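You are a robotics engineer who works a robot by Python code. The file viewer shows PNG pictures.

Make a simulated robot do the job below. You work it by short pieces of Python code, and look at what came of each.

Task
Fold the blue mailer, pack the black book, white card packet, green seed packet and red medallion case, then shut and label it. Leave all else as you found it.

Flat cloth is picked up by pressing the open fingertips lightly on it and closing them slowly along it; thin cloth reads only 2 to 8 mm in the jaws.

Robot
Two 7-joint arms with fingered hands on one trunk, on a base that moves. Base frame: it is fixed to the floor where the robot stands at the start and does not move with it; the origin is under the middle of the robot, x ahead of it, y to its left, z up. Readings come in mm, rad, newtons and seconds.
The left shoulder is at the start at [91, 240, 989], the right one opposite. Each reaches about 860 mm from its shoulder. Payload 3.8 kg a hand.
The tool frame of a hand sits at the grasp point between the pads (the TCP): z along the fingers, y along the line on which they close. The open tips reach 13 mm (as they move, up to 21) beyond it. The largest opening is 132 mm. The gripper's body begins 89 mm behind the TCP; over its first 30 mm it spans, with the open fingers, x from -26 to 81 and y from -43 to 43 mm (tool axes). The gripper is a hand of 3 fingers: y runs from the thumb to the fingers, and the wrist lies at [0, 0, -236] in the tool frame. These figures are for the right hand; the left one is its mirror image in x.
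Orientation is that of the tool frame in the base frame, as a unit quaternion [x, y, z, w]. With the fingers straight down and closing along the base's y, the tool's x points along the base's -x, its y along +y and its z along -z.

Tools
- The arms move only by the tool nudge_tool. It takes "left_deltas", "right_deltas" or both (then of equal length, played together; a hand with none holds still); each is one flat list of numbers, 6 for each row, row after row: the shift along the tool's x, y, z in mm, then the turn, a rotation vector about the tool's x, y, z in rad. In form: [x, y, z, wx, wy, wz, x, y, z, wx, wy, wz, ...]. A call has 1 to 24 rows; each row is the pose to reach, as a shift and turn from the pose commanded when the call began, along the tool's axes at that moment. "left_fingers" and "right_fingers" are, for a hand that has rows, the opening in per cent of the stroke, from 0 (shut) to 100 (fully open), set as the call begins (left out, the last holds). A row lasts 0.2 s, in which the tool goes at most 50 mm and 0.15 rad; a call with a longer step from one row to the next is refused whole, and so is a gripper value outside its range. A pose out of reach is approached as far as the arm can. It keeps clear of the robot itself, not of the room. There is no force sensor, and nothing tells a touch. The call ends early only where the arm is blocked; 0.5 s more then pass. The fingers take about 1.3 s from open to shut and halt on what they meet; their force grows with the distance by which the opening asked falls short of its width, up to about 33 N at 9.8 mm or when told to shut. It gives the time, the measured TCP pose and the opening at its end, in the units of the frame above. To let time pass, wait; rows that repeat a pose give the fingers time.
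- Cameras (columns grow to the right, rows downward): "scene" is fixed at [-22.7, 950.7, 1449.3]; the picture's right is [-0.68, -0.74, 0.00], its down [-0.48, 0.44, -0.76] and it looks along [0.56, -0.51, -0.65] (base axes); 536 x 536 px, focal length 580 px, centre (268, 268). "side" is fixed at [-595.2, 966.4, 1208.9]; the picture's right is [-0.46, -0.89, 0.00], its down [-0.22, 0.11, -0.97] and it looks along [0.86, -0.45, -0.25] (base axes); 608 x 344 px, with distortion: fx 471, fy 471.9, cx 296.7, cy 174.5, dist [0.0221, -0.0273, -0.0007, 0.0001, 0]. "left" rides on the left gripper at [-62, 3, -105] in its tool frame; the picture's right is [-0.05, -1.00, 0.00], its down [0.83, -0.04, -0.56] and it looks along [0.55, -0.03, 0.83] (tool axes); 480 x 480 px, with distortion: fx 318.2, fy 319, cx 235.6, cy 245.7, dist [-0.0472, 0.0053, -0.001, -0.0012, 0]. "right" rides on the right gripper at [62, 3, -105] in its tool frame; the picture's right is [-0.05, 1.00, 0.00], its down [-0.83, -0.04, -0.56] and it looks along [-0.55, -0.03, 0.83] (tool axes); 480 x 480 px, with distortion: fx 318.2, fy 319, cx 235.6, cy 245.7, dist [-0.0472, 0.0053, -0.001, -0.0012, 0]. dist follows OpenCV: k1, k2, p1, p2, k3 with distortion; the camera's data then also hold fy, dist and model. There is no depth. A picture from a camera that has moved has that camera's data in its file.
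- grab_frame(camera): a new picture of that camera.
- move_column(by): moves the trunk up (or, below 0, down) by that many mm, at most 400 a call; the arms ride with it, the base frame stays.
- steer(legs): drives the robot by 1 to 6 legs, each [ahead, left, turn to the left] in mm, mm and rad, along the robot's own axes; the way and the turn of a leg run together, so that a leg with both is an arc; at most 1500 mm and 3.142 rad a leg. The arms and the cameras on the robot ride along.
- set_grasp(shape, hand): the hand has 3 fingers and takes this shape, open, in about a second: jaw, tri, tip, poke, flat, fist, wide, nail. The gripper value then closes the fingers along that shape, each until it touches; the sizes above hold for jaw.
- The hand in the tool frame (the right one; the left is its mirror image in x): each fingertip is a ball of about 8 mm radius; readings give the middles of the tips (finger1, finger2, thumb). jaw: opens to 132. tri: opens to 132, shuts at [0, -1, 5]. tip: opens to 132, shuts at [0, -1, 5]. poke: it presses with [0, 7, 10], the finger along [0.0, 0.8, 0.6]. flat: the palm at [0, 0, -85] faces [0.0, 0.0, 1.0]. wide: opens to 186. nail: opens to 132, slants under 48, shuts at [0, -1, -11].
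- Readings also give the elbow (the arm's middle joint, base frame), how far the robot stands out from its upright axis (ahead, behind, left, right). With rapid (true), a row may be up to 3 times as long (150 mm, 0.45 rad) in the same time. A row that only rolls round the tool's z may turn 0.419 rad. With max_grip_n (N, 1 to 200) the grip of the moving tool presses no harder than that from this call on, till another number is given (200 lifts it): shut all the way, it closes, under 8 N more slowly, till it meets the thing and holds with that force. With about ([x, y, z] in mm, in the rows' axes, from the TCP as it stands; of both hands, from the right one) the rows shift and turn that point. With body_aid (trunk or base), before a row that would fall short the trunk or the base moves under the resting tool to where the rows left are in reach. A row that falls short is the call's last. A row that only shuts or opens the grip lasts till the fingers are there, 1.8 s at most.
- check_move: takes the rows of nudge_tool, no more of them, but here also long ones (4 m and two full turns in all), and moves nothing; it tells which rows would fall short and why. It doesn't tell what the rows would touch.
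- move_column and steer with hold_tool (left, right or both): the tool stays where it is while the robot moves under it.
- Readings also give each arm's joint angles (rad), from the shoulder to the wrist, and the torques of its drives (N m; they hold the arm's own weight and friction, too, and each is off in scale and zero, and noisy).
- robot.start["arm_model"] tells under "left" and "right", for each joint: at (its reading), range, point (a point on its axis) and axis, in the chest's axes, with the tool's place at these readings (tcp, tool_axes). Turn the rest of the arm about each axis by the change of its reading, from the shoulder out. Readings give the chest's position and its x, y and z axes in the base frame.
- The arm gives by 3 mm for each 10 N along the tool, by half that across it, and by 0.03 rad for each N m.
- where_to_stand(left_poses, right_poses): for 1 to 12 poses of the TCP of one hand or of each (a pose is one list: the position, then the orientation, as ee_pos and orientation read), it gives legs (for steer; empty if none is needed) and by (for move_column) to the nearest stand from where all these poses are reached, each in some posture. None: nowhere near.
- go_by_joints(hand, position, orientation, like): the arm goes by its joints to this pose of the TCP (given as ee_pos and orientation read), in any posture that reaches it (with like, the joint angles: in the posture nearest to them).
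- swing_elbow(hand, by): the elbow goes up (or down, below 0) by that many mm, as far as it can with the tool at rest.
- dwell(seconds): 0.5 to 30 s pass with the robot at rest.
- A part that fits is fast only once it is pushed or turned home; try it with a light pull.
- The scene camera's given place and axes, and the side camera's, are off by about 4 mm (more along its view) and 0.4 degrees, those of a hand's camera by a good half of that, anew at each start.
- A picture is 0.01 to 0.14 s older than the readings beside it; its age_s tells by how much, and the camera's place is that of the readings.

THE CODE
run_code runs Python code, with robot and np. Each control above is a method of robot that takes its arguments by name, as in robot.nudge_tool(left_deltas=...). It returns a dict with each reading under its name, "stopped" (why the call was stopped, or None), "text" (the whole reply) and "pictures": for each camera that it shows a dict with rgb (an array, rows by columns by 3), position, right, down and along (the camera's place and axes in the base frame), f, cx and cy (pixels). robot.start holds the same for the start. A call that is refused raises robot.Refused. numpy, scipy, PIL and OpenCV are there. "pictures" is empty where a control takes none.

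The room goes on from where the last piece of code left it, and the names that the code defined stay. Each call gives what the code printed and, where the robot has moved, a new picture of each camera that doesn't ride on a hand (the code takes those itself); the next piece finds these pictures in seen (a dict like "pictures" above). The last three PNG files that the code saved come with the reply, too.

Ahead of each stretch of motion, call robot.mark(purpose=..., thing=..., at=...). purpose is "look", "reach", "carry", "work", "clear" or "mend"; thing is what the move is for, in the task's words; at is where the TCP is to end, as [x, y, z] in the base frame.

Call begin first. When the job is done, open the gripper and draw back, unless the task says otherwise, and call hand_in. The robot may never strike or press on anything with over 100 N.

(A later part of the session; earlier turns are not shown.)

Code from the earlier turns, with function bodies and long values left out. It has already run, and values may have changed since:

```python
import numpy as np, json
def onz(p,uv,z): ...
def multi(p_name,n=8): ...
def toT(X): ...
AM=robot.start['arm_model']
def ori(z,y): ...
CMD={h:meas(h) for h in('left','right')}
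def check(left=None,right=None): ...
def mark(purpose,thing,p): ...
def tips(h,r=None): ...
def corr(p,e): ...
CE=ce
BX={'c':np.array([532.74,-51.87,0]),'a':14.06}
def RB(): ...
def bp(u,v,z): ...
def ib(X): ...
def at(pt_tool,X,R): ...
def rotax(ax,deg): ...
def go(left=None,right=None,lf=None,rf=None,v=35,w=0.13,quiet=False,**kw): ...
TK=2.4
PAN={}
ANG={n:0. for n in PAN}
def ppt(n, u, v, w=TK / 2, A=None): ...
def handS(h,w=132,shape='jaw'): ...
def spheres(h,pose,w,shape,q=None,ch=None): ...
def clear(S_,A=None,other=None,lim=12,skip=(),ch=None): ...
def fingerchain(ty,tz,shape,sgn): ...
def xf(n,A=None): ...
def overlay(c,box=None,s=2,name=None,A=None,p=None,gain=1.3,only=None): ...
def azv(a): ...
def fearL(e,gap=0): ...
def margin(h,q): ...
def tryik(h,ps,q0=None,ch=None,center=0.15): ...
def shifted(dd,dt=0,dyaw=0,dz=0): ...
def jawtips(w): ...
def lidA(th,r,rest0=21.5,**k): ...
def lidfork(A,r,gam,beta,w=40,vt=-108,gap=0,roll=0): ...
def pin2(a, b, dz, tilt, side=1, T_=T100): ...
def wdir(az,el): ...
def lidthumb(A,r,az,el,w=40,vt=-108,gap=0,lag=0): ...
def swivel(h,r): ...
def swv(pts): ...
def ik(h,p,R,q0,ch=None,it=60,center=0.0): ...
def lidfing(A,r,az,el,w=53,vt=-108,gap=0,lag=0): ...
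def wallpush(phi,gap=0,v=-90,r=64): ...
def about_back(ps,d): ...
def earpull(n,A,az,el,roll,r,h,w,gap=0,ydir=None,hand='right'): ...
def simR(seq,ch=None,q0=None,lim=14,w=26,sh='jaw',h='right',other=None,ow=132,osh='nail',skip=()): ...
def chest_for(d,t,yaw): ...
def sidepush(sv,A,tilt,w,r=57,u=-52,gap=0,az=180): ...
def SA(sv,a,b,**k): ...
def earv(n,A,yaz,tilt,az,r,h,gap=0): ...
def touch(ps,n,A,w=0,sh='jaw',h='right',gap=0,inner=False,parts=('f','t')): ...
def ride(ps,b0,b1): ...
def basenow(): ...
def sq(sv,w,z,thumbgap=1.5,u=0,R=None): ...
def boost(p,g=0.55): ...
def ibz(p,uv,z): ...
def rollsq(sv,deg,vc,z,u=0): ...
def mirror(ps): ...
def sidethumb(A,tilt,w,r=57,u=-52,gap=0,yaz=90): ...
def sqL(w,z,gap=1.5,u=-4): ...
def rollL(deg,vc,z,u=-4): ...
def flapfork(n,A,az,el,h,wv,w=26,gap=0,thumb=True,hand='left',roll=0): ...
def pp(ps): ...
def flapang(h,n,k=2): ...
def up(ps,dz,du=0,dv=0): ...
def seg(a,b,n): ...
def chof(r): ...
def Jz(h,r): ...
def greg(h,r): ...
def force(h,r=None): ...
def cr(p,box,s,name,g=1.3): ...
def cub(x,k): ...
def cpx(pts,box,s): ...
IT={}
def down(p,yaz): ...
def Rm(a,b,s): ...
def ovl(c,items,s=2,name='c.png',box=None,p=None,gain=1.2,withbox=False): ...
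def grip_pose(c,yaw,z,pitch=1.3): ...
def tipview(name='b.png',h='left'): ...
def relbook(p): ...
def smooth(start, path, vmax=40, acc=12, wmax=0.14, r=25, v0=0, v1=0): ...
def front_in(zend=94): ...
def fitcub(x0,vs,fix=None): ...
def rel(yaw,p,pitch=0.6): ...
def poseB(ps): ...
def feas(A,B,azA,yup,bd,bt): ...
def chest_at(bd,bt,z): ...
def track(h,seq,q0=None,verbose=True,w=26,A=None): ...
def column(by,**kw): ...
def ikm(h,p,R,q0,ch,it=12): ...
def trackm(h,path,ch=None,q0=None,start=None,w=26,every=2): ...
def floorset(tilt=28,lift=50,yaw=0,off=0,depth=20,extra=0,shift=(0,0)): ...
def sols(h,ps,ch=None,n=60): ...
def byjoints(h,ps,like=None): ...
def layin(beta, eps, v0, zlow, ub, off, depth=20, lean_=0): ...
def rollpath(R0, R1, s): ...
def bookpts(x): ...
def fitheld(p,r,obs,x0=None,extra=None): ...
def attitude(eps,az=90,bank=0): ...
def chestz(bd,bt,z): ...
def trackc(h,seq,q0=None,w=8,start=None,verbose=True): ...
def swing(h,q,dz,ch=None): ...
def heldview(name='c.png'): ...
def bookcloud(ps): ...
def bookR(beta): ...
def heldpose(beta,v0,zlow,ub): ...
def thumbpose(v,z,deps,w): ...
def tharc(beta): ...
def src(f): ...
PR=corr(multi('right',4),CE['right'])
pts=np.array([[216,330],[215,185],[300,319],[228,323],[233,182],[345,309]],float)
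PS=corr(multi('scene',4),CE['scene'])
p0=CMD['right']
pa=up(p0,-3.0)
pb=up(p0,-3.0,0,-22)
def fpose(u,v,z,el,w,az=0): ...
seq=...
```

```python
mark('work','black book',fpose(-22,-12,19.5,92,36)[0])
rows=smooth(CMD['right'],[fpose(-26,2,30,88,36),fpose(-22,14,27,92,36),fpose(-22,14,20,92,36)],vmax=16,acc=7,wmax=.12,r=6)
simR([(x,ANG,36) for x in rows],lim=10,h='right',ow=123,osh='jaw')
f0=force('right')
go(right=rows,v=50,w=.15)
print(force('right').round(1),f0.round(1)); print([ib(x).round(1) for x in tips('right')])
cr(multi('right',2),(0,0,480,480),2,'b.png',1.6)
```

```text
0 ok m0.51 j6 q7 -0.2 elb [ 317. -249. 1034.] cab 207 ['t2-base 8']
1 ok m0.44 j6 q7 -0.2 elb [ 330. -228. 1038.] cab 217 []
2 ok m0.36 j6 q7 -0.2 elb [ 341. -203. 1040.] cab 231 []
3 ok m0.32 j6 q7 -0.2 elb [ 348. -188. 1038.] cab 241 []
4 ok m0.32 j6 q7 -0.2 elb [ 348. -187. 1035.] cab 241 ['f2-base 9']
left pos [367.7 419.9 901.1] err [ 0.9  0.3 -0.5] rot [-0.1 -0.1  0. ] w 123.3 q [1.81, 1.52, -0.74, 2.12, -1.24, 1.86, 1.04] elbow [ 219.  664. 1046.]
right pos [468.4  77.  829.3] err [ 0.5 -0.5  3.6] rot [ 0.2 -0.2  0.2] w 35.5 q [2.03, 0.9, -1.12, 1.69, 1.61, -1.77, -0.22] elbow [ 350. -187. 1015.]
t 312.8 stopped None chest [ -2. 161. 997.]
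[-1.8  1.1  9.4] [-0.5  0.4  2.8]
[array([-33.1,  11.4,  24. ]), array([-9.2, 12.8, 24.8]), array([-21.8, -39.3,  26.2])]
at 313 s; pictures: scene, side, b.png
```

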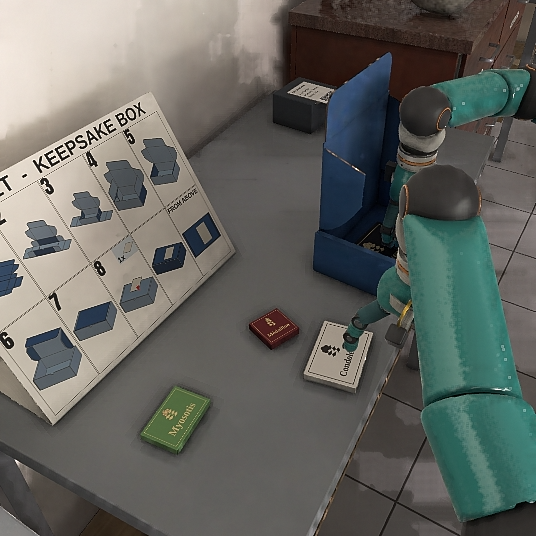

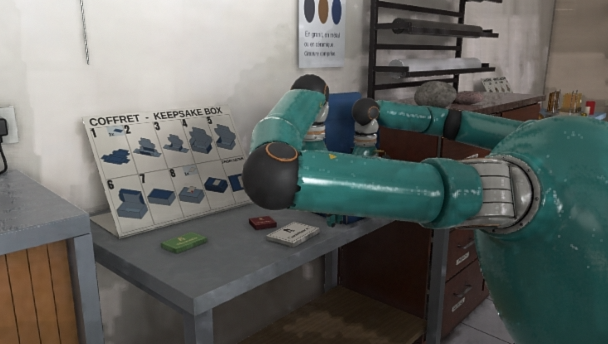

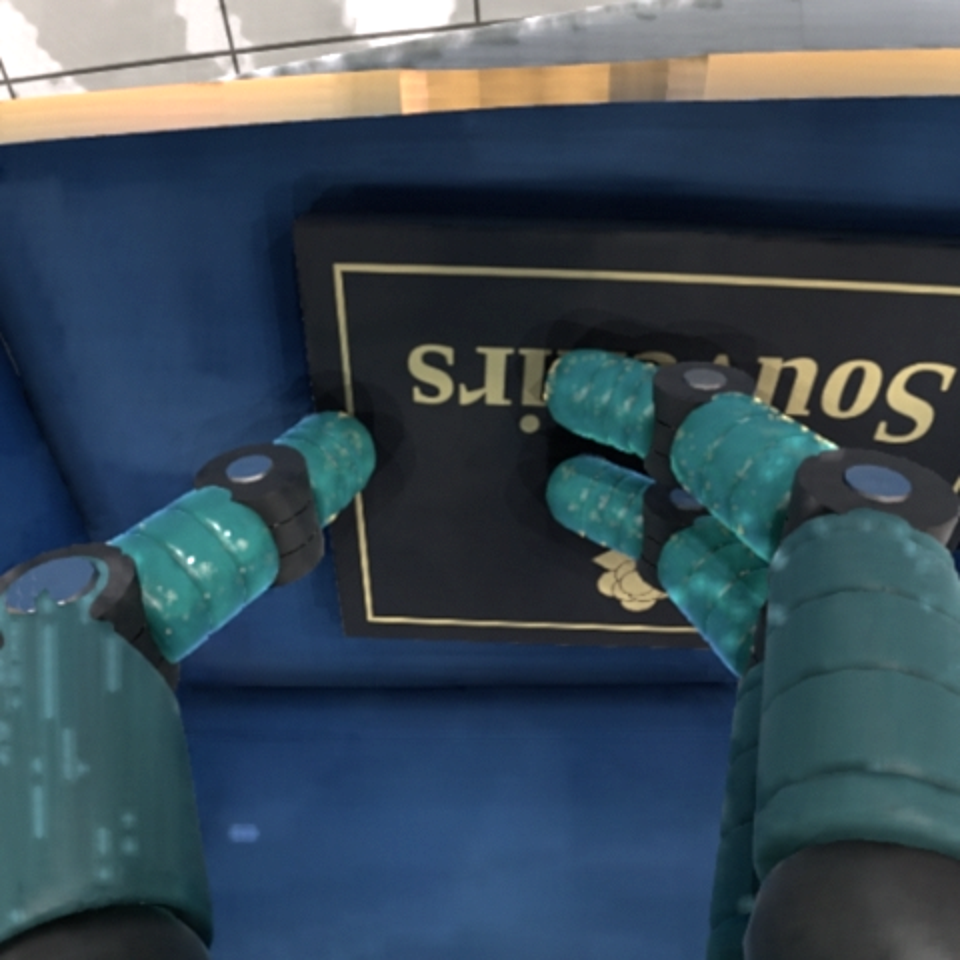

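```python
rows=smooth(CMD['right'],[fpose(-22,-13,21,92,36)],vmax=8,acc=4,wmax=.12,r=6)
go(right=rows,v=50,w=.15)
print(force('right').round(1)); print([ib(x).round(1) for x in tips('right')])
PR=corr(multi('right',3),CE['right'])
overlay('right',(0,0,480,480),2,'b.png',p=PR,gain=1.6)
overlay('scene',(270,20,536,310),3.5,'a.png',p=corr(multi('scene',3),CE['scene']))
```

```text
left pos [367.8 420.1 900.6] err [ 1.   0.5 -1. ] rot [-0.1 -0.1  0. ] w 123.3 q [1.81, 1.52, -0.74, 2.12, -1.24, 1.86, 1.04] elbow [ 219.  664. 1046.]
right pos [467.2  51.8 829.3] err [2.  1.2 2.6] rot [ 0.6 -0.1  0. ] w 35.7 q [2.0, 0.97, -1.1, 1.74, 1.62, -1.76, -0.24] elbow [ 341. -208. 1013.]
t 314.3 stopped None chest [ -1. 161. 997.]
[-0.3  2.5  7.5]
[array([-31.3, -11.5,  24.4]), array([ -8. , -12.9,  23.4]), array([-20.5, -64.4,  26.1])]
at 314 s; pictures: scene, side, b.png, a.png
```

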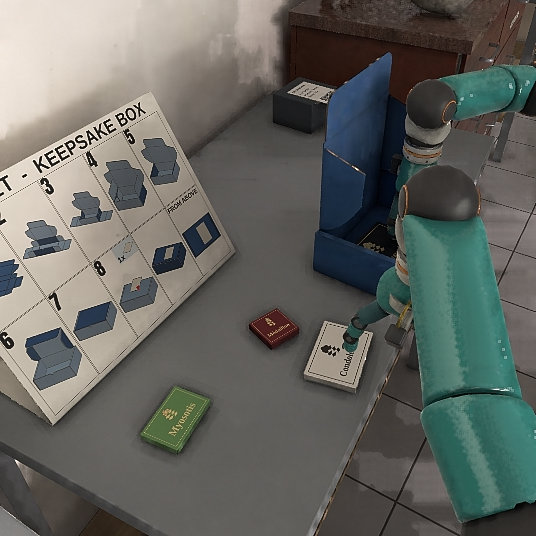

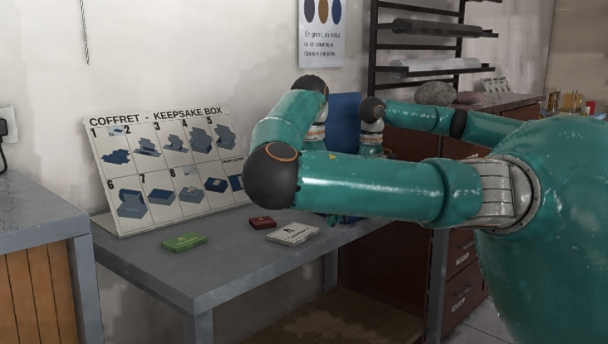

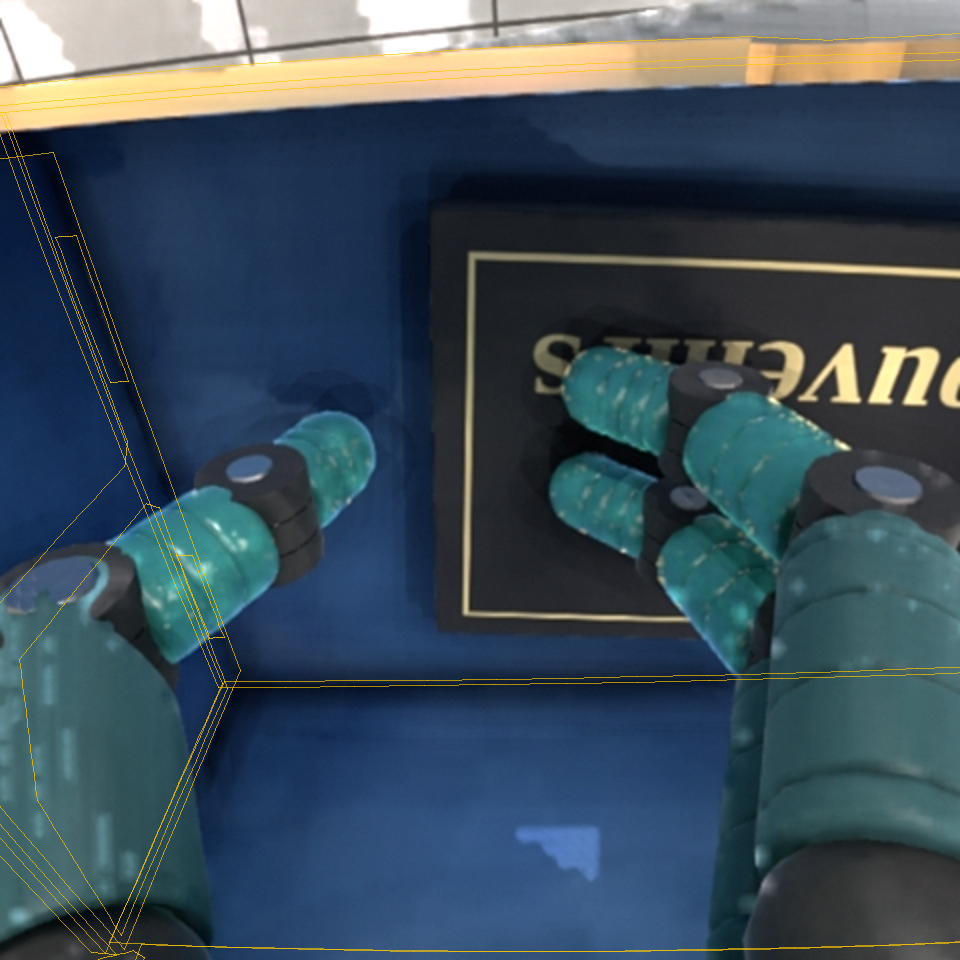

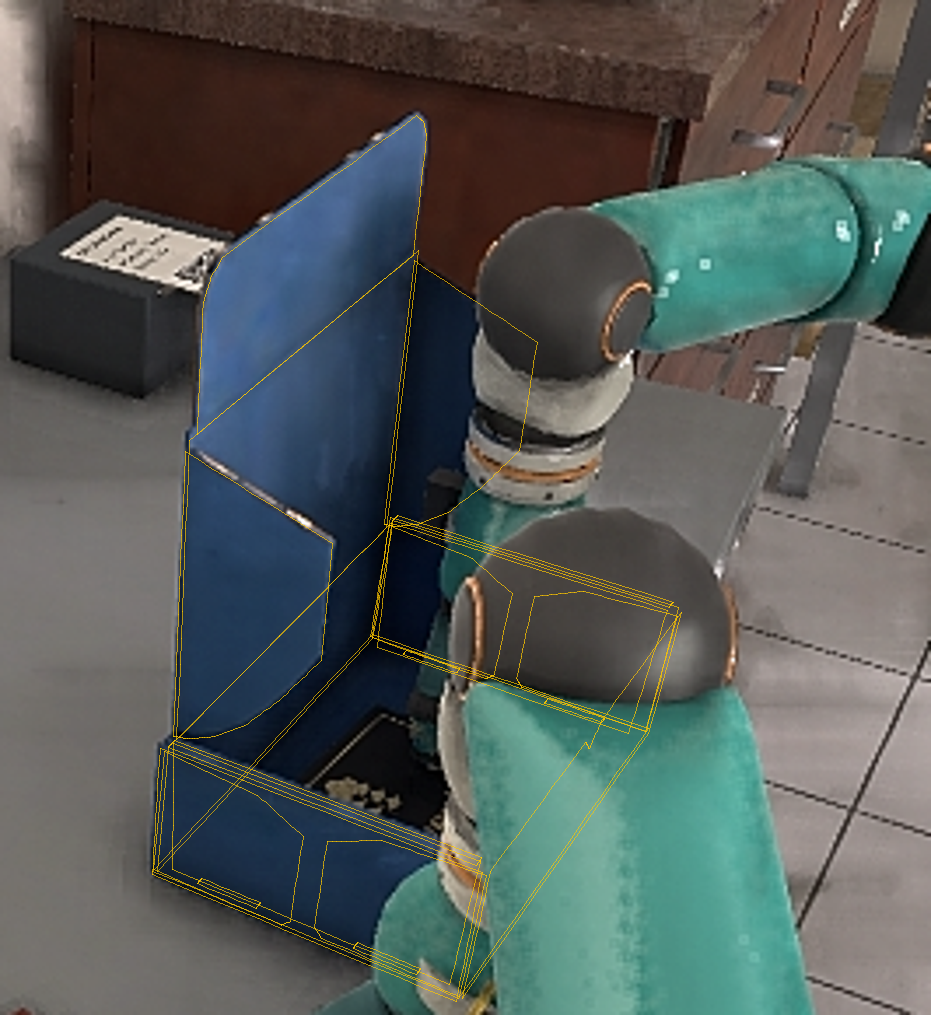

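```python
pts=np.array([[431,206],[438,631],[958,222],[690,637]],float)/2-.5
for z in (14,15.5):
    X=toT(onz(PR,pts,800+z)); print(z,[ib(x).round(1) for x in X])
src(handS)
for w in (110,116,124,132):
    X,r,n=handS('right',w,'jaw')
    print(w,[(a,x.round(0).tolist(),float(b)) for a,x,b in zip(n,X,r) if a[0] in 'tf' and a[1:].isdigit() and x[0]>=0])
print(TK)
for k in ('flapL','lid','tuck','front','innerL'): print(k,PAN[k])
A=dict(ANG); A.update(lid=90,tuck=90,back=90)
R_,t_=xf('flapL',A); 
print(R_.round(2),t_)
```

```text
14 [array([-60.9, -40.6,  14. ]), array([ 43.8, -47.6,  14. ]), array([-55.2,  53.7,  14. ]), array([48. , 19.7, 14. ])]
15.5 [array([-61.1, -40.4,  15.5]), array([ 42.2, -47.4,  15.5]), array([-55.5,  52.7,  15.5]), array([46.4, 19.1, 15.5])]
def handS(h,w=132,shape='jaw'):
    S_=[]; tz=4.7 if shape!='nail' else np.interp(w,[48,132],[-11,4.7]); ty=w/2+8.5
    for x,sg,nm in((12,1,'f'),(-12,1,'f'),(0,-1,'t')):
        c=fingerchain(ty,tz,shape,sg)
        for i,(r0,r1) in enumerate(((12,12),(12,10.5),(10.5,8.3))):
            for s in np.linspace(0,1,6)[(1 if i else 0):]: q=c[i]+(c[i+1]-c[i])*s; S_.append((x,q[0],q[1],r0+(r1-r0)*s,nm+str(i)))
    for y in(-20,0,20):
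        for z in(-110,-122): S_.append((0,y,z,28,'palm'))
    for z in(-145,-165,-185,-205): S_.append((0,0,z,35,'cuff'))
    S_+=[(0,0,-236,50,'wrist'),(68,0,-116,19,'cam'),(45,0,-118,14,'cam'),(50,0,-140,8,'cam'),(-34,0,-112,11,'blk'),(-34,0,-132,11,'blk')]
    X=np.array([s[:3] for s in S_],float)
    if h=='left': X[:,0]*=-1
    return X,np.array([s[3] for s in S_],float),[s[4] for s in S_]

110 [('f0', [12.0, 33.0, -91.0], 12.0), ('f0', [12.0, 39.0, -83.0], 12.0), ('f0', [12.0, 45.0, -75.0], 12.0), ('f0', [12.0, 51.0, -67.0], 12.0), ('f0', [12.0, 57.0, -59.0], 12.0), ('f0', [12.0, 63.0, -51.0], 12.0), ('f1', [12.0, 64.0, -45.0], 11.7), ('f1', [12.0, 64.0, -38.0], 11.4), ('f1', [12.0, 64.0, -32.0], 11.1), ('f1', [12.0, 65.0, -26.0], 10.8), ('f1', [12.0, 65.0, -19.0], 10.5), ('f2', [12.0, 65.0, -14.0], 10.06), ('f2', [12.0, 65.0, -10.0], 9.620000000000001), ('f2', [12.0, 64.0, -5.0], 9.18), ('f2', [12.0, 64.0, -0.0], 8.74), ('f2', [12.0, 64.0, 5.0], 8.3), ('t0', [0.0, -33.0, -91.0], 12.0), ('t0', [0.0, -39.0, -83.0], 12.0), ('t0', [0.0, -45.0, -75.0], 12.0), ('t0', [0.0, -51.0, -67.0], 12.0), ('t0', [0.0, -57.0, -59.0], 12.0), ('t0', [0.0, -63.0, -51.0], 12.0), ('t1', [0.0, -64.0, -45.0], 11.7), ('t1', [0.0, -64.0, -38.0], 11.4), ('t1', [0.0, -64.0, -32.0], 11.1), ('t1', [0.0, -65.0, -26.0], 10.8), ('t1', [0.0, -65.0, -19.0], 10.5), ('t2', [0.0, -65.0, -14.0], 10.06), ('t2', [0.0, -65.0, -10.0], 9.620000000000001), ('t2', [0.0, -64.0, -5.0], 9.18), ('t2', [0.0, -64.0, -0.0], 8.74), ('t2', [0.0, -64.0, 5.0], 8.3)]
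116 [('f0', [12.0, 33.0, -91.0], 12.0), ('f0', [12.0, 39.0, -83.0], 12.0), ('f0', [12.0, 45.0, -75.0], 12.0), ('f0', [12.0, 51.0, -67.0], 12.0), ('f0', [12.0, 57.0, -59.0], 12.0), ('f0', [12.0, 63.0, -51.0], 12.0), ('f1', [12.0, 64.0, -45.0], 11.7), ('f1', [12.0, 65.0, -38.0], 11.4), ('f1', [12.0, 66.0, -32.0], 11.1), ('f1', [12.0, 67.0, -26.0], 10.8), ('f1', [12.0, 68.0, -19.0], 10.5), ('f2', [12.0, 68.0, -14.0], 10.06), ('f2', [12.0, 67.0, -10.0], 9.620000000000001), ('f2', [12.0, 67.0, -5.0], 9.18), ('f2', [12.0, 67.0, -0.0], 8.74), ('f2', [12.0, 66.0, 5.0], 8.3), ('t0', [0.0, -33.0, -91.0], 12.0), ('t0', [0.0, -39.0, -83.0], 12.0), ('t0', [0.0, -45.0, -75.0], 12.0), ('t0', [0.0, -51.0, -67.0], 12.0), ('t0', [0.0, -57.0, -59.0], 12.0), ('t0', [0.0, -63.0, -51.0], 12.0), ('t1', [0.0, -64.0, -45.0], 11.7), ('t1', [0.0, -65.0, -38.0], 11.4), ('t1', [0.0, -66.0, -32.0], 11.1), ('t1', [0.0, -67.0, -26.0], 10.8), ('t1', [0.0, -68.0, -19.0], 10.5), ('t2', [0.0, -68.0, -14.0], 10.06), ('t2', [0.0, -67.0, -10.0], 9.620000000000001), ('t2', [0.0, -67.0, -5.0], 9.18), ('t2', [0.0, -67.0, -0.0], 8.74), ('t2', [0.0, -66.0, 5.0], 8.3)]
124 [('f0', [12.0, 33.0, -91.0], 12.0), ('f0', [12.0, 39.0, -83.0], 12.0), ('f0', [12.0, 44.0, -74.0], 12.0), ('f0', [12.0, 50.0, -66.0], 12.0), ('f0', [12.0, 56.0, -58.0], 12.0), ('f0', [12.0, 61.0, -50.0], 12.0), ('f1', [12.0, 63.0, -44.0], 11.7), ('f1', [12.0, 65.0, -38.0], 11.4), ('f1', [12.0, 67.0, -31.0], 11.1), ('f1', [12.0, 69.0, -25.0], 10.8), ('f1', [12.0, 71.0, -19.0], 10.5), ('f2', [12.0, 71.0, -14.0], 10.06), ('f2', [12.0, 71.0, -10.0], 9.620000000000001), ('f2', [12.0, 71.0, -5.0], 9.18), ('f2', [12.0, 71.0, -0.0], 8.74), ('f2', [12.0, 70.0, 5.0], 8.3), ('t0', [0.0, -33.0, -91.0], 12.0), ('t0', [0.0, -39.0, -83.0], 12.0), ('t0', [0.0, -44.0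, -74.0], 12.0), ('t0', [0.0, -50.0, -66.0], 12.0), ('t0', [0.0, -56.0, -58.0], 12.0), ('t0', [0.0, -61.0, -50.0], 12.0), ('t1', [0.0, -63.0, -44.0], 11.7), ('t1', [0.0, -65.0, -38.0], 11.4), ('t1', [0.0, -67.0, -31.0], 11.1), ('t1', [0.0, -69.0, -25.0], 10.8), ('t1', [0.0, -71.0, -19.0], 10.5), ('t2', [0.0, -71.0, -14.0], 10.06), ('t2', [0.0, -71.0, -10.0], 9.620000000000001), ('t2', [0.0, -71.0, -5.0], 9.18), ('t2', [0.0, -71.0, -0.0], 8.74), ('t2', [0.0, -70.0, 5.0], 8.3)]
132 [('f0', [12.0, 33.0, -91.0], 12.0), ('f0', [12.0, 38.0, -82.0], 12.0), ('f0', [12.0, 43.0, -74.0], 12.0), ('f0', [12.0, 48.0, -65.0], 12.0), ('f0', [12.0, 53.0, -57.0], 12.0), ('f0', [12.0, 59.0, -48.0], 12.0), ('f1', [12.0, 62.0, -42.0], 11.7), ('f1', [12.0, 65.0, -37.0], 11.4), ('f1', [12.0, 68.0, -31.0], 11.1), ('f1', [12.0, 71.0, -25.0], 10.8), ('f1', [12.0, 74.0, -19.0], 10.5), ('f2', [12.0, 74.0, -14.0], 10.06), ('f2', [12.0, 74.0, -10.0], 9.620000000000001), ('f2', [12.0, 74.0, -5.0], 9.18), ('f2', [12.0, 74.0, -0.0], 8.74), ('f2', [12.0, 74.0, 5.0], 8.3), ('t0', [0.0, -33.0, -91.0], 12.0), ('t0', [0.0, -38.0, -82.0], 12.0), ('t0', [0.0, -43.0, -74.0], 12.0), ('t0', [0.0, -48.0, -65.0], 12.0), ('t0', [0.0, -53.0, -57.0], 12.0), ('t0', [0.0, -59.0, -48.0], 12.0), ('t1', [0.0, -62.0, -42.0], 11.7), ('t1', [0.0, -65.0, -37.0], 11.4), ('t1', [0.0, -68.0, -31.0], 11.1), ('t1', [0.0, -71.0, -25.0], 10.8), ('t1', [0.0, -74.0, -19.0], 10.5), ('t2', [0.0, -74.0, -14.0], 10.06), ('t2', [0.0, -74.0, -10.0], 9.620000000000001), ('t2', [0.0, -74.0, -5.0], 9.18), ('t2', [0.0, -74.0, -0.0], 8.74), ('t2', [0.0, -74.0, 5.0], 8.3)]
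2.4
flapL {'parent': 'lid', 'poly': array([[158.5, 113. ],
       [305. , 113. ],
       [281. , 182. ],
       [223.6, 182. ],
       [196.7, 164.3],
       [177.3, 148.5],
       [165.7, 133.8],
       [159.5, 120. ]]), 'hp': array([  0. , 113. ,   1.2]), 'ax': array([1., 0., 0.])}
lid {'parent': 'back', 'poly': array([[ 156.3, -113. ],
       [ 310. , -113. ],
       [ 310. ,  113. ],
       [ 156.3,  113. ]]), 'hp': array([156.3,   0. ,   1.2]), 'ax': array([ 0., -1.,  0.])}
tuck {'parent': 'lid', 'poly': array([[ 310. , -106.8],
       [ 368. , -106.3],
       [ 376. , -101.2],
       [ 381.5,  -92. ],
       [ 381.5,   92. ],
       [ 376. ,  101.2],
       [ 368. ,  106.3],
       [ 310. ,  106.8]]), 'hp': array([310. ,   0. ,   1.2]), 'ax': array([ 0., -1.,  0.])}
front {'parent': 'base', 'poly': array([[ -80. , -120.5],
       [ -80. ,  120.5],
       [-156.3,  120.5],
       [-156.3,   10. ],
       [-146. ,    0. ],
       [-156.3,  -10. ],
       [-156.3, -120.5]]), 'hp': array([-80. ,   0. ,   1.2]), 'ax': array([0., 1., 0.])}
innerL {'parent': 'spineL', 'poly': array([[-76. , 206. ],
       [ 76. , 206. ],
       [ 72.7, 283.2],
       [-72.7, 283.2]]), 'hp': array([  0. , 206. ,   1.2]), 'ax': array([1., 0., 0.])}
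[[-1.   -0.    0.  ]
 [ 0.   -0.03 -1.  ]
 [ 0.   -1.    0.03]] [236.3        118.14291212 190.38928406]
at 314 s; pictures: none, as the robot has not moved
```

```python
def vpose(u,v,ztip,az,pitch=0):
    R=ori([0,0,-1],RB()@azv(az)); R=rotax(R[:,0],pitch)@R
    return (bp(u,v,ztip+4.5),R)
p1=vpose(-8,8,34,68); p2=vpose(-2,22,34,30); p3=vpose(-2,22,30,-3.6); p4=vpose(-2,22,12.5,-3.6)
rows=smooth(CMD['right'],[p1,p2,p3],vmax=30,acc=14,wmax=.148,r=10)
print(len(rows))
seq=[(x,ANG,min(112,36+20*(i+1))) for i,x in enumerate(rows)]+[(p4,ANG,112),(vpose(-2,-6,12.5,0),ANG,104)]
simR(seq,lim=8,h='right',ow=123,osh='jaw')
trackm('right',rows,every=3)
for w in (36,54,75,84,104): print(w,np.round(fingerchain(w/2+8.5,4.7,'jaw',1),0).tolist())
print(np.round(AM['right']['range'],2).tolist(),np.round(AM['left']['range'],2).tolist())
```

```text
13
0 ok m0.32 j6 q7 -0.2 elb [ 340. -203. 1035.] cab 231 []
1 ok m0.32 j6 q7 -0.1 elb [ 346. -190. 1037.] cab 240 []
2 ok m0.33 j6 q7 0.1 elb [ 351. -176. 1040.] cab 250 []
3 ok m0.33 j6 q7 0.2 elb [ 353. -169. 1041.] cab 255 []
4 ok m0.33 j6 q7 0.3 elb [ 354. -166. 1041.] cab 258 []
5 ok m0.33 j6 q7 0.5 elb [ 355. -163. 1041.] cab 260 []
6 ok m0.33 j6 q7 0.6 elb [ 356. -159. 1041.] cab 263 []
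7 ok m0.33 j6 q7 0.8 elb [ 356. -156. 1041.] cab 265 ['f1-back 7', 'f1-lid 7']
8 ok m0.33 j6 q7 0.9 elb [ 357. -156. 1041.] cab 265 ['t1-front 6', 'f1-back 4', 'f1-lid 4']
9 ok m0.34 j6 q7 1.0 elb [ 357. -156. 1040.] cab 265 ['t1-front 3', 'f1-back 2', 'f1-lid 3']
10 ok m0.34 j6 q7 1.2 elb [ 357. -156. 1040.] cab 265 ['t1-front 1', 'f1-back 2', 'f1-lid 3']
11 ok m0.34 j6 q7 1.3 elb [ 357. -156. 1039.] cab 265 ['t1-front 1', 'f1-back 3', 'f1-lid 4', 'cam-flapL 5']
12 ok m0.34 j6 q7 1.4 elb [ 357. -156. 1039.] cab 265 ['t1-front 1', 'f1-back 2', 'f1-lid 3', 'cam-flapL 2']
13 ok m0.36 j6 q7 1.4 elb [ 357. -157. 1029.] cab 263 ['f2-base 2', 't1-front 1', 'f1-back 3', 'f0-lid 6', 'cam-flapL 6', 'f2-table 4']
14 ok m0.36 j6 q7 1.3 elb [ 349. -182. 1029.] cab 244 ['f2-base 2', 't0-front 2', 'f0-back 4', 'f0-lid 6', 'f2-table 4']
[468.  58. 829.] ok m0.24 j6 [2.0, 1.0, -1.1, 1.7, 1.6, -1.8, -0.2] elb [ 343. -201. 1014.] tab 15
[475.  73. 833.] ok m0.24 j6 [2.0, 0.9, -1.1, 1.7, 1.6, -1.8, -0.1] elb [ 348. -188. 1015.] tab 19
[481.  90. 837.] ok m0.24 j6 [2.0, 0.9, -1.1, 1.6, 1.6, -1.8, 0.1] elb [ 353. -174. 1016.] tab 24
[485.  98. 838.] ok m0.24 j6 [2.1, 0.8, -1.1, 1.6, 1.6, -1.8, 0.2] elb [ 356. -166. 1017.] tab 25
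[486. 100. 838.] ok m0.25 j6 [2.1, 0.8, -1.1, 1.6, 1.6, -1.8, 0.4] elb [ 357. -163. 1017.] tab 25
[488. 103. 838.] ok m0.25 j6 [2.1, 0.8, -1.1, 1.6, 1.6, -1.8, 0.5] elb [ 358. -160. 1017.] tab 25
[489. 106. 838.] ok m0.25 j6 [2.1, 0.8, -1.1, 1.6, 1.6, -1.8, 0.6] elb [ 358. -157. 1018.] tab 25
[491. 109. 838.] ok m0.25 j6 [2.1, 0.8, -1.1, 1.5, 1.6, -1.8, 0.8] elb [ 359. -154. 1018.] tab 25
[491. 109. 838.] ok m0.25 j6 [2.1, 0.8, -1.1, 1.5, 1.6, -1.8, 0.9] elb [ 359. -153. 1017.] tab 25
[491. 109. 837.] ok m0.25 j6 [2.1, 0.8, -1.1, 1.5, 1.6, -1.8, 1.0] elb [ 359. -153. 1017.] tab 24
[491. 109. 836.] ok m0.25 j6 [2.1, 0.8, -1.1, 1.5, 1.6, -1.8, 1.2] elb [ 359. -153. 1016.] tab 23
[491. 109. 835.] ok m0.25 j6 [2.1, 0.8, -1.1, 1.5, 1.6, -1.8, 1.3] elb [ 359. -153. 1016.] tab 22
[491. 109. 834.] ok m0.25 j6 [2.1, 0.8, -1.1, 1.5, 1.6, -1.8, 1.4] elb [ 359. -153. 1015.] tab 21
36 [[33.0, -91.0], [52.0, -45.0], [34.0, -18.0], [26.0, 5.0]]
54 [[33.0, -91.0], [57.0, -47.0], [42.0, -18.0], [36.0, 5.0]]
75 [[33.0, -91.0], [61.0, -49.0], [51.0, -19.0], [46.0, 5.0]]
84 [[33.0, -91.0], [62.0, -50.0], [55.0, -19.0], [50.0, 5.0]]
104 [[33.0, -91.0], [63.0, -51.0], [63.0, -19.0], [60.0, 5.0]]
[[-1.15, 2.97], [-0.4, 2.57], [-2.57, 2.57], [0.03, 2.51], [-2.86, 2.86], [-2.01, 2.01], [-3.0, 3.0]] [[-1.15, 2.97], [-0.4, 2.57], [-2.57, 2.57], [0.03, 2.51], [-2.86, 2.86], [-2.01, 2.01], [-3.0, 3.0]]
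at 314 s; pictures: none, as the robot has not moved
```

```python
p1=vpose(-8,6,34,68); p2=vpose(-2,14,34,30); p3=vpose(-2,14,28,-3.6)
rows=smooth(CMD['right'],[p1,p2,p3],vmax=30,acc=16,wmax=.149,r=8)
mark('reach','black book',vpose(-2,14,12.5,-3.6)[0])
go(right=rows,rf=84.5,v=50,w=.15)
print(force('right').round(1)); print([ib(x).round(1) for x in tips('right')])
PR=corr(multi('right',3),CE['right'])
overlay('right',(0,0,480,480),2,'a.png',p=PR,gain=1.8)
tipview('b.png','right');
```

```text
left pos [368.2 419.9 900.6] err [ 1.4  0.3 -1. ] rot [0. 0. 0.] w 123.3 q [1.82, 1.52, -0.74, 2.12, -1.23, 1.86, 1.04] elbow [ 221.  661. 1041.]
right pos [490.4 101.3 831.8] err [-0.1  0.2 -0.7] rot [ 0.  -0.3  0.1] w 112.7 q [2.07, 0.83, -1.14, 1.57, 1.61, -1.74, 1.37] elbow [ 358. -164. 1015.]
t 317.5 stopped None chest [ -0. 161. 993.]
[-0.4  0.   0.6]
[array([62.5, 21.9, 27. ]), array([61.7, -1.9, 26.9]), array([-66.7,  18.4,  26.7])]
at 318 s; pictures: scene, side, a.png, b.png
```

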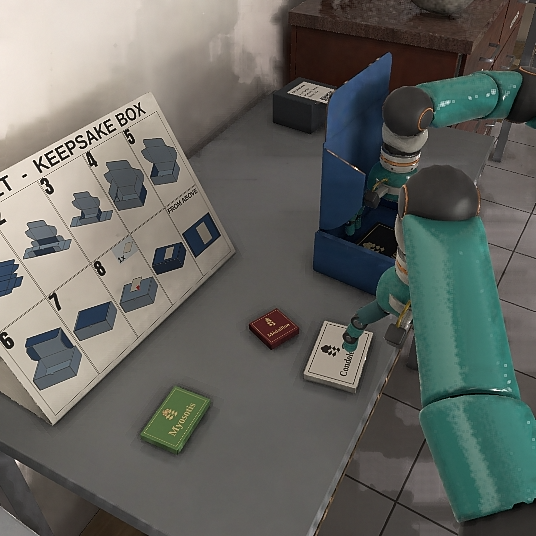

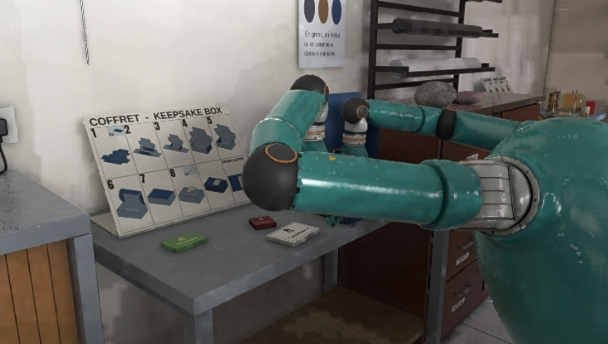

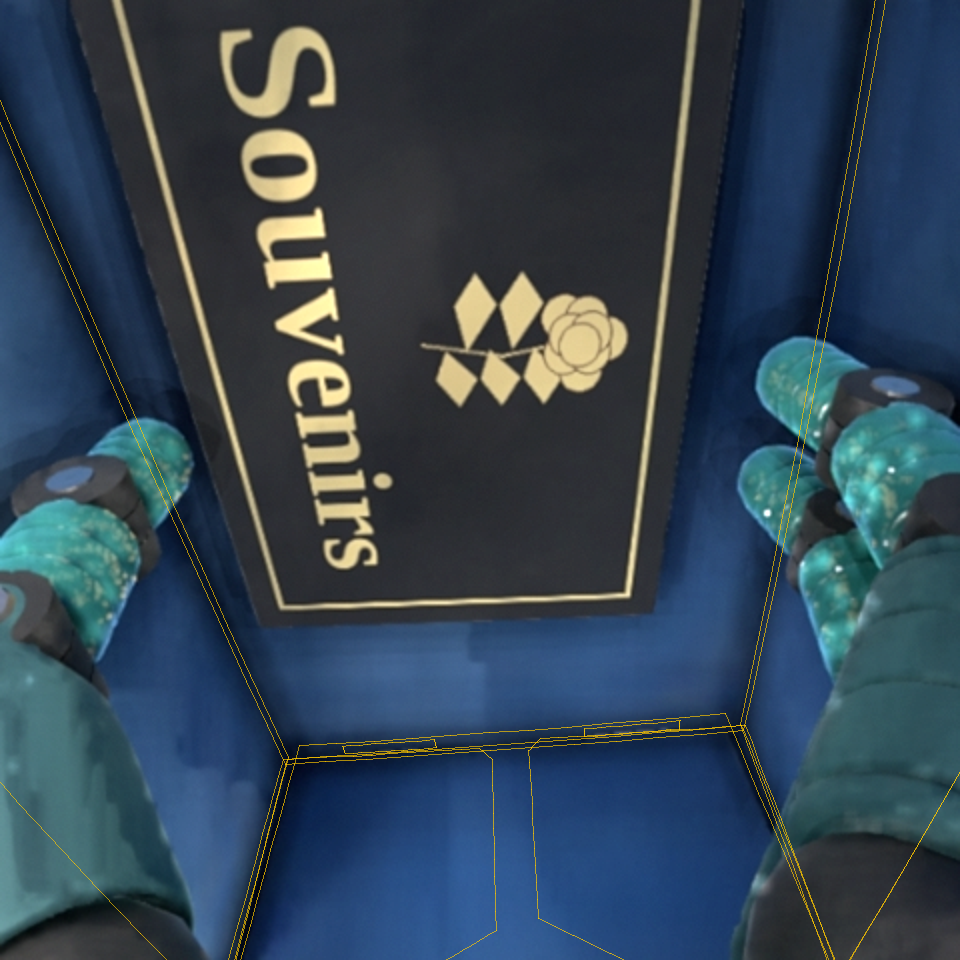

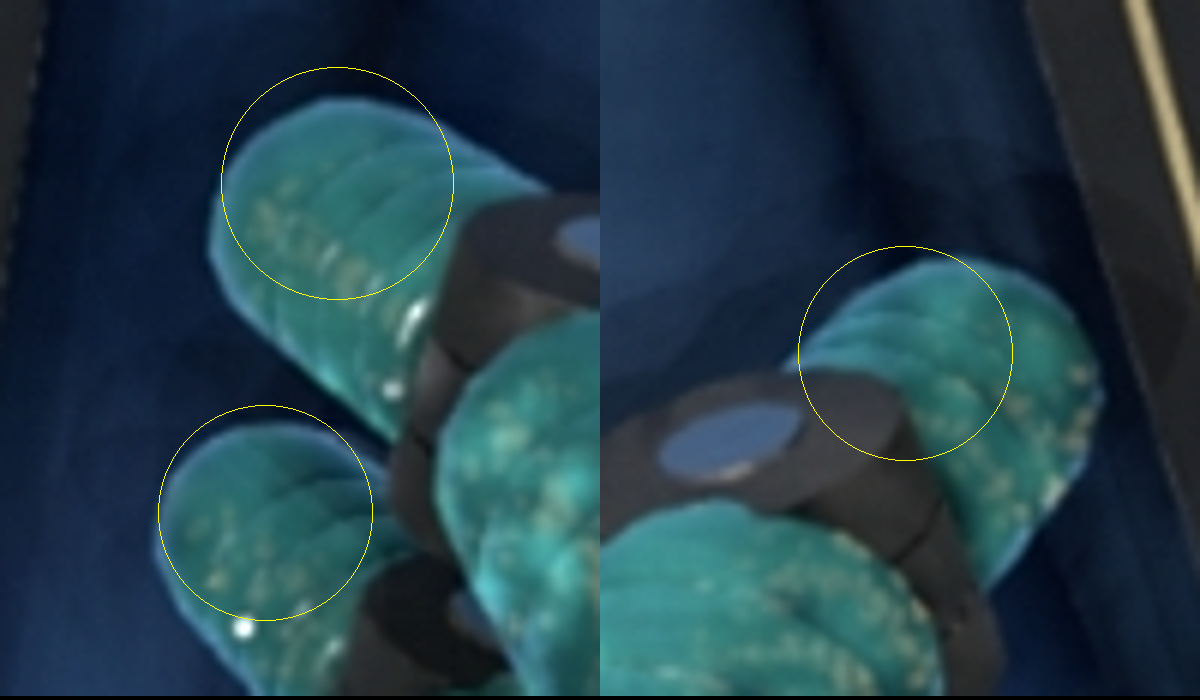

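```python
rows=[vpose(-4,14,23,-3.2),vpose(-4.5,14,17,-3.2),vpose(-4.5,14,13.5,-3.2)]
go(right=rows,v=50,w=.15)
print(force('right').round(1)); print([ib(x).round(1) for x in tips('right')])
PR=corr(multi('right',3),CE['right'])
overlay('right',(0,0,480,480),2,'a.png',p=PR,gain=1.8)
```

```text
left pos [368.2 419.9 900.6] err [ 1.4  0.3 -1. ] rot [0. 0. 0.] w 123.3 q [1.82, 1.52, -0.74, 2.12, -1.23, 1.86, 1.04] elbow [ 221.  661. 1041.]
right pos [488.6  99.9 817.6] err [ 0.6 -1.6 -0.4] rot [ 0.  -0.3 -0.3] w 112.7 q [2.05, 0.83, -1.14, 1.59, 1.59, -1.72, 1.38] elbow [ 357. -164. 1009.]
t 318.4 stopped None chest [ -0. 161. 993.]
[-0.6 -0.9  0.6]
[array([60.9, 20.3, 12.8]), array([60. , -3.5, 12.7]), array([-68.4,  16.8,  12.5])]
at 318 s; pictures: scene, side, a.png
```

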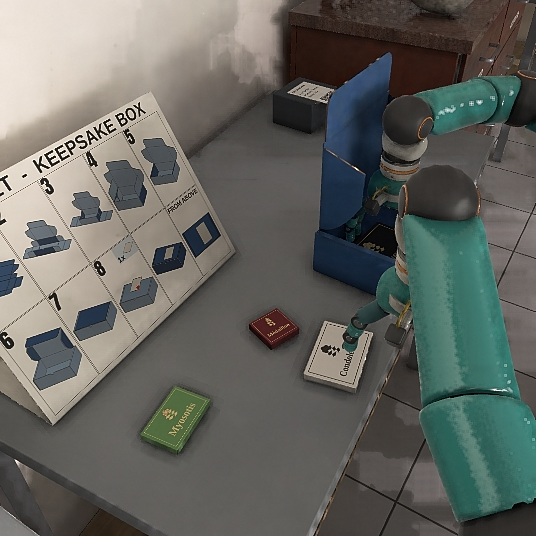

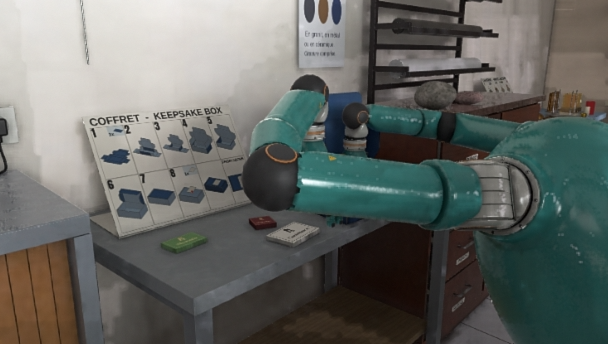

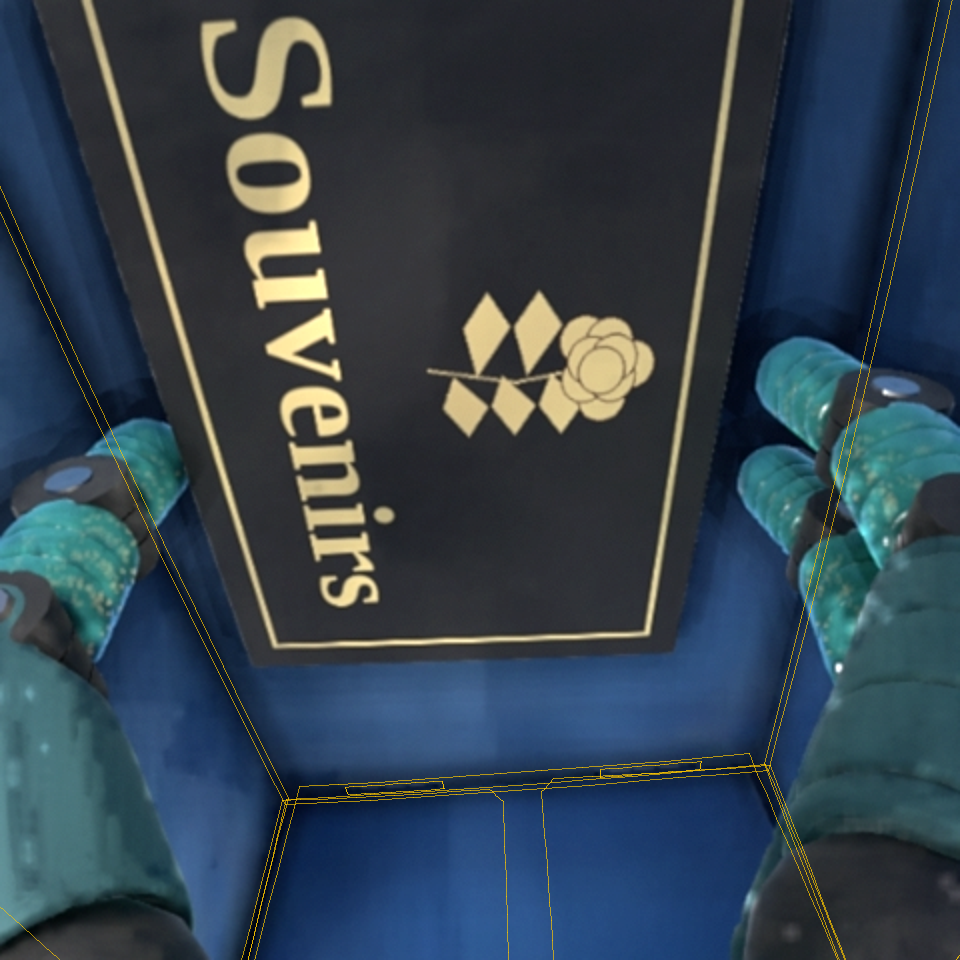

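```python
mark('carry','black book',vpose(-2,-12,13.3,0)[0])
go(right=[CMD['right']]*3,rf=0,v=50,w=.15,max_grip_n=8)
rows=smooth(CMD['right'],[vpose(-2,-12,13.3,0)],vmax=8,acc=4,wmax=.05,r=5)
go(right=rows,v=50,w=.15)
print(force('right').round(1)); print([ib(x).round(1) for x in tips('right')])
PR=corr(multi('right',3),CE['right'])
overlay('right',(0,0,480,480),2,'a.png',p=PR,gain=1.8)
```

```text
left pos [367.8 419.9 900. ] err [ 1.   0.3 -1.6] rot [0. 0. 0.] w 123.3 q [1.82, 1.52, -0.74, 2.12, -1.23, 1.86, 1.04] elbow [ 221.  661. 1041.]
right pos [488.8  99.7 817.3] err [ 0.9 -1.8 -0.7] rot [ 0.  -0.3 -0.3] w 95.0 q [2.05, 0.83, -1.14, 1.59, 1.59, -1.72, 1.38] elbow [ 358. -166. 1006.]
t 320.2 stopped None chest [ -0. 161. 993.]
left pos [367.7 419.9 900. ] err [ 0.9  0.3 -1.6] rot [0. 0. 0.] w 123.3 q [1.82, 1.52, -0.74, 2.12, -1.23, 1.86, 1.04] elbow [ 221.  661. 1041.]
right pos [488.7  74.7 816.7] err [ 0.9 -0.6 -1.1] rot [-0.2 -0.4 -0.2] w 95.0 q [2.02, 0.9, -1.13, 1.64, 1.6, -1.72, 1.3] elbow [ 351. -189. 1009.]
t 321.6 stopped None chest [ -0. 161. 993.]
[0.3 0.3 0. ]
[array([52.8, -0.3, 12.7]), array([ 53.1, -24.5,  12.1]), array([-64.2, -12.4,  11.6])]
at 322 s; pictures: scene, side, a.png
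```

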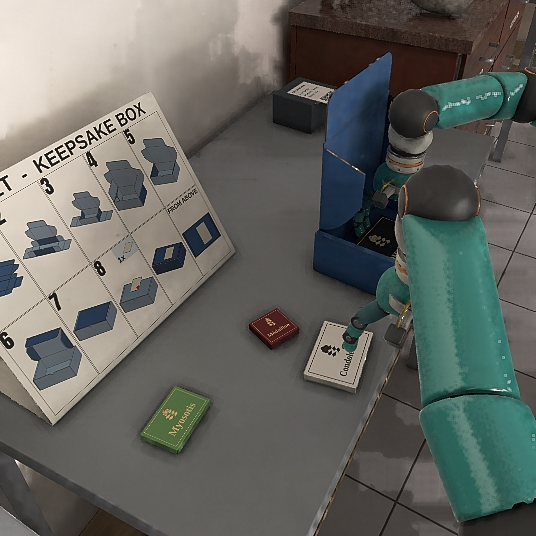

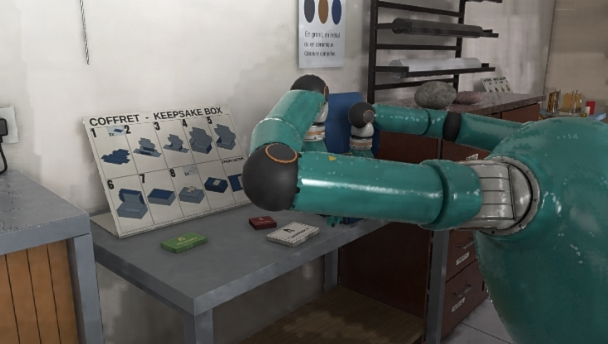

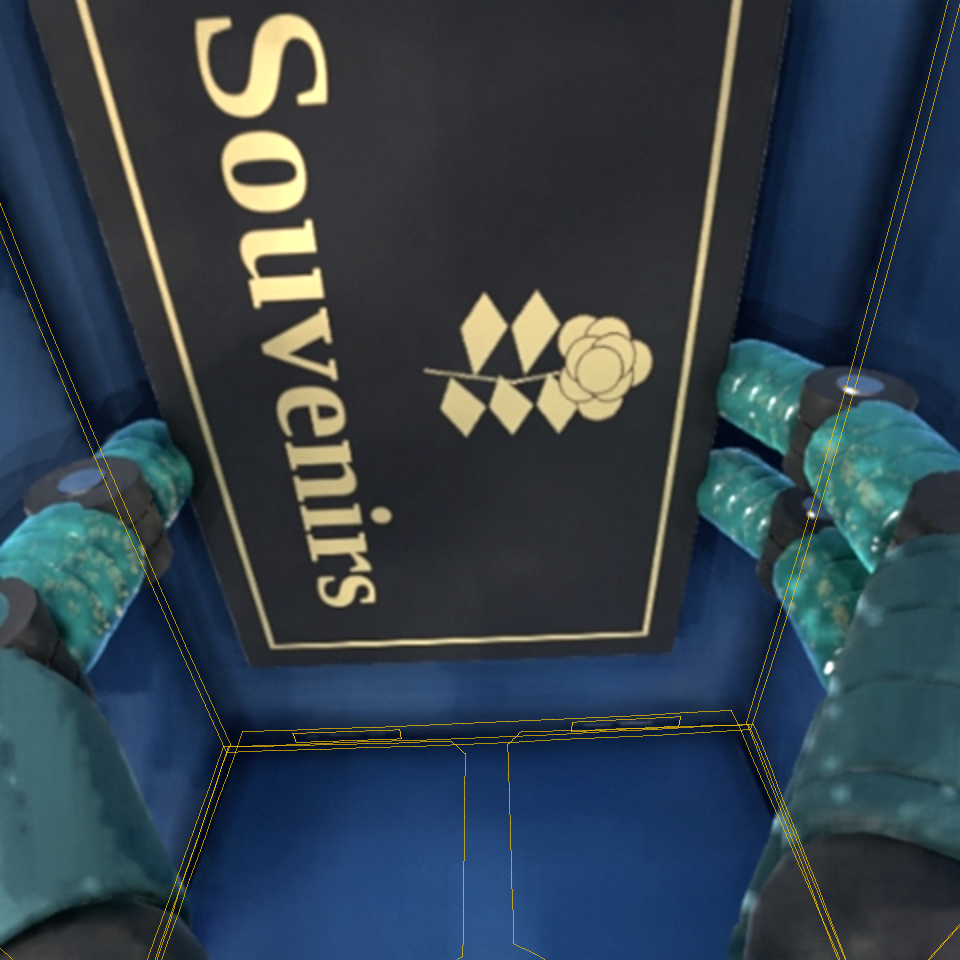

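```python
W=IT['white']; cw=np.array([W[0]-1,W[1]+1.5])
def bpose(u,v,z,az,pitch=0.6): 
    p=bp(u,v,z); return grip_pose(p,az-180+BX['a'],p[2],pitch)
pathW=[grip_pose(cw,8,850,.6),grip_pose(cw,8,812,.6),grip_pose(cw+[0,-30],25,870,.6),bpose(-45,200,106,255),bpose(-45,130,106,270),bpose(-35,60,104,270),bpose(3,10,75,270),bpose(3,5,26,270)]
q=trackm('left',pathW,every=99,w=75)
RP=vpose(-130,-190,150,20)
pathR=[vpose(-2,-12,45,0),vpose(-15,-12,105,0),vpose(-90,-60,125,8),RP]
simR([(pathR[0],ANG,110),(pathR[1],ANG,60),(pathR[2],ANG,60),(RP,ANG,60)],lim=15,h='right',ow=123,osh='jaw')
trackm('right',pathR,every=99)
simR([(x,ANG,75) for x in pathW],lim=20,h='left',other=RP,ow=60,osh='jaw')
```

```text
[469. 362. 850.] ok m0.15 j6 [1.9, 1.2, -0.9, 1.8, -1.5, 1.9, 1.2] elb [ 302.  594. 1001.] tab 37
[469. 362. 812.] ok m0.17 j6 [1.7, 1.1, -0.8, 1.8, -1.6, 1.8, 1.2] elb [300. 596. 972.] tab -1
[469. 332. 870.] ok m0.14 j6 [2.0, 1.1, -0.9, 1.8, -1.5, 1.9, 1.5] elb [ 317.  573. 1015.] tab 57
[466. 291. 906.] ok m0.13 j6 [2.1, 1.0, -1.0, 1.7, -1.4, 1.9, 2.4] elb [ 332.  541. 1045.] tab 93
[459. 221. 906.] ok m0.15 j6 [2.2, 0.9, -1.1, 1.6, -1.4, 1.9, 2.8] elb [ 353.  488. 1051.] tab 93
[462. 150. 904.] ok m0.16 j6 [2.2, 0.7, -1.1, 1.5, -1.5, 1.8, 2.8] elb [ 365.  422. 1053.] tab 91
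[495.  97. 875.] ok m0.18 j6 [2.2, 0.5, -1.1, 1.2, -1.6, 1.8, 2.7] elb [ 367.  358. 1033.] tab 62
[494.  92. 826.] ok m0.21 j6 [2.1, 0.4, -1.1, 1.2, -1.7, 1.8, 2.7] elb [369. 357. 996.] tab 13
0 ok m0.31 j6 q7 1.3 elb [ 347. -186. 1045.] cab 244 ['t1-front 2', 'f1-back 3', 'f1-lid 4']
1 ok m0.23 j6 q7 1.3 elb [ 342. -183. 1079.] cab 256 []
2 ok m0.22 j6 q7 1.3 elb [ 308. -240. 1093.] cab 232 []
3 ok m0.21 j6 q7 0.9 elb [ 198. -338. 1109.] cab 272 []
[488.  75. 850.] ok m0.26 j6 [2.1, 0.9, -1.1, 1.6, 1.7, -1.7, 1.3] elb [ 350. -184. 1031.] tab 36
[475.  77. 910.] ok m0.21 j6 [2.2, 0.9, -1.2, 1.6, 1.8, -1.8, 1.3] elb [ 343. -182. 1073.] tab 96
[395.  36. 930.] ok m0.20 j6 [2.2, 1.1, -1.1, 1.9, 1.9, -1.8, 1.3] elb [ 311. -239. 1086.] tab 116
[342. -89. 954.] ok m0.16 j6 [2.2, 1.6, -1.0, 2.1, 2.1, -1.8, 0.9] elb [ 206. -338. 1096.] tab 145
0 ok m0.50 j1 q7 1.1 elb [ 277.  588. 1120.] cab 765 []
1 ok m0.60 j1 q7 1.1 elb [ 284.  590. 1100.] cab 762 ['t2-table -1']
2 ok m0.47 j1 q7 1.4 elb [ 288.  569. 1129.] cab 736 []
3 ok m0.41 j1 q7 2.3 elb [ 298.  540. 1145.] cab 667 []
4 ok m0.35 j7 q7 2.7 elb [ 322.  489. 1143.] cab 596 []
5 ok m0.30 j7 q7 2.7 elb [ 340.  425. 1137.] cab 526 ['t2-sideL 17', 't2-spineL 14', 't2-innerL 14']
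6 ok m0.37 j7 q7 2.6 elb [ 351.  361. 1108.] cab 472 []
7 ok m0.34 j7 q7 2.7 elb [ 358.  359. 1084.] cab 467 ['t2-base 10', 't2-table 13']
at 322 s; pictures: none, as the robot has not moved
```

```python
mark('clear','black book',RP[0])
go(right=[CMD['right'],vpose(-3,-12,20,0),vpose(-3,-12,38,0)],rf=84,v=50,w=.15,quiet=True)
rr=smooth(CMD['right'],[vpose(-8,-12,108,0),vpose(-90,-60,128,6),vpose(-130,-170,150,10)],vmax=42,acc=14,wmax=.14,r=25,v0=10)
ll=smooth(CMD['left'],[grip_pose(cw+[-25,15],6,880,.6),grip_pose(cw,8,842,.6)],vmax=20,acc=7,wmax=.1,r=20)
n=max(len(rr),len(ll)); rr+= [rr[-1]]*(n-len(rr)); ll+=[ll[-1]]*(n-len(ll)); print(n)
mark('reach','white card packet',grip_pose(cw,8,812,.6)[0])
go(left=ll,right=rr,lf=70,rf=45,v=50,w=.15)
PL=corr(multi('left',3),CE['left']); PS=corr(multi('scene',3),CE['scene'])
ovl('left',[IT['white'],IT['red']],2,'a.png',p=PL,gain=1.0)
overlay('scene',(270,20,536,310),3.5,'b.png',p=PS)
print(tips('left').round(1),force('left').round(1))
```

```text
9
left pos [468.1 363.1 841.3] err [-0.8  0.6 -0.7] rot [ 0.2 -0.2  0. ] w 89.5 q [1.9, 1.21, -1.01, 1.8, -1.48, 1.76, 1.18] elbow [ 291.  601. 1020.]
right pos [343.9 -67.4 952.6] err [-0.6  1.6 -1.9] rot [ 0.1  0.1 -0.1] w 59.4 q [2.19, 1.52, -1.0, 2.14, 2.07, -1.84, 1.16] elbow [ 224. -326. 1099.]
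t 326.0 stopped None chest [ -2. 160. 998.]
[[413.2 367.5 837. ]
 [416.1 343.7 836.8]
 [522.6 371.1 836.5]] [-0.2 -2.6 -0.9]
at 326 s; pictures: scene, side, a.png, b.png
```

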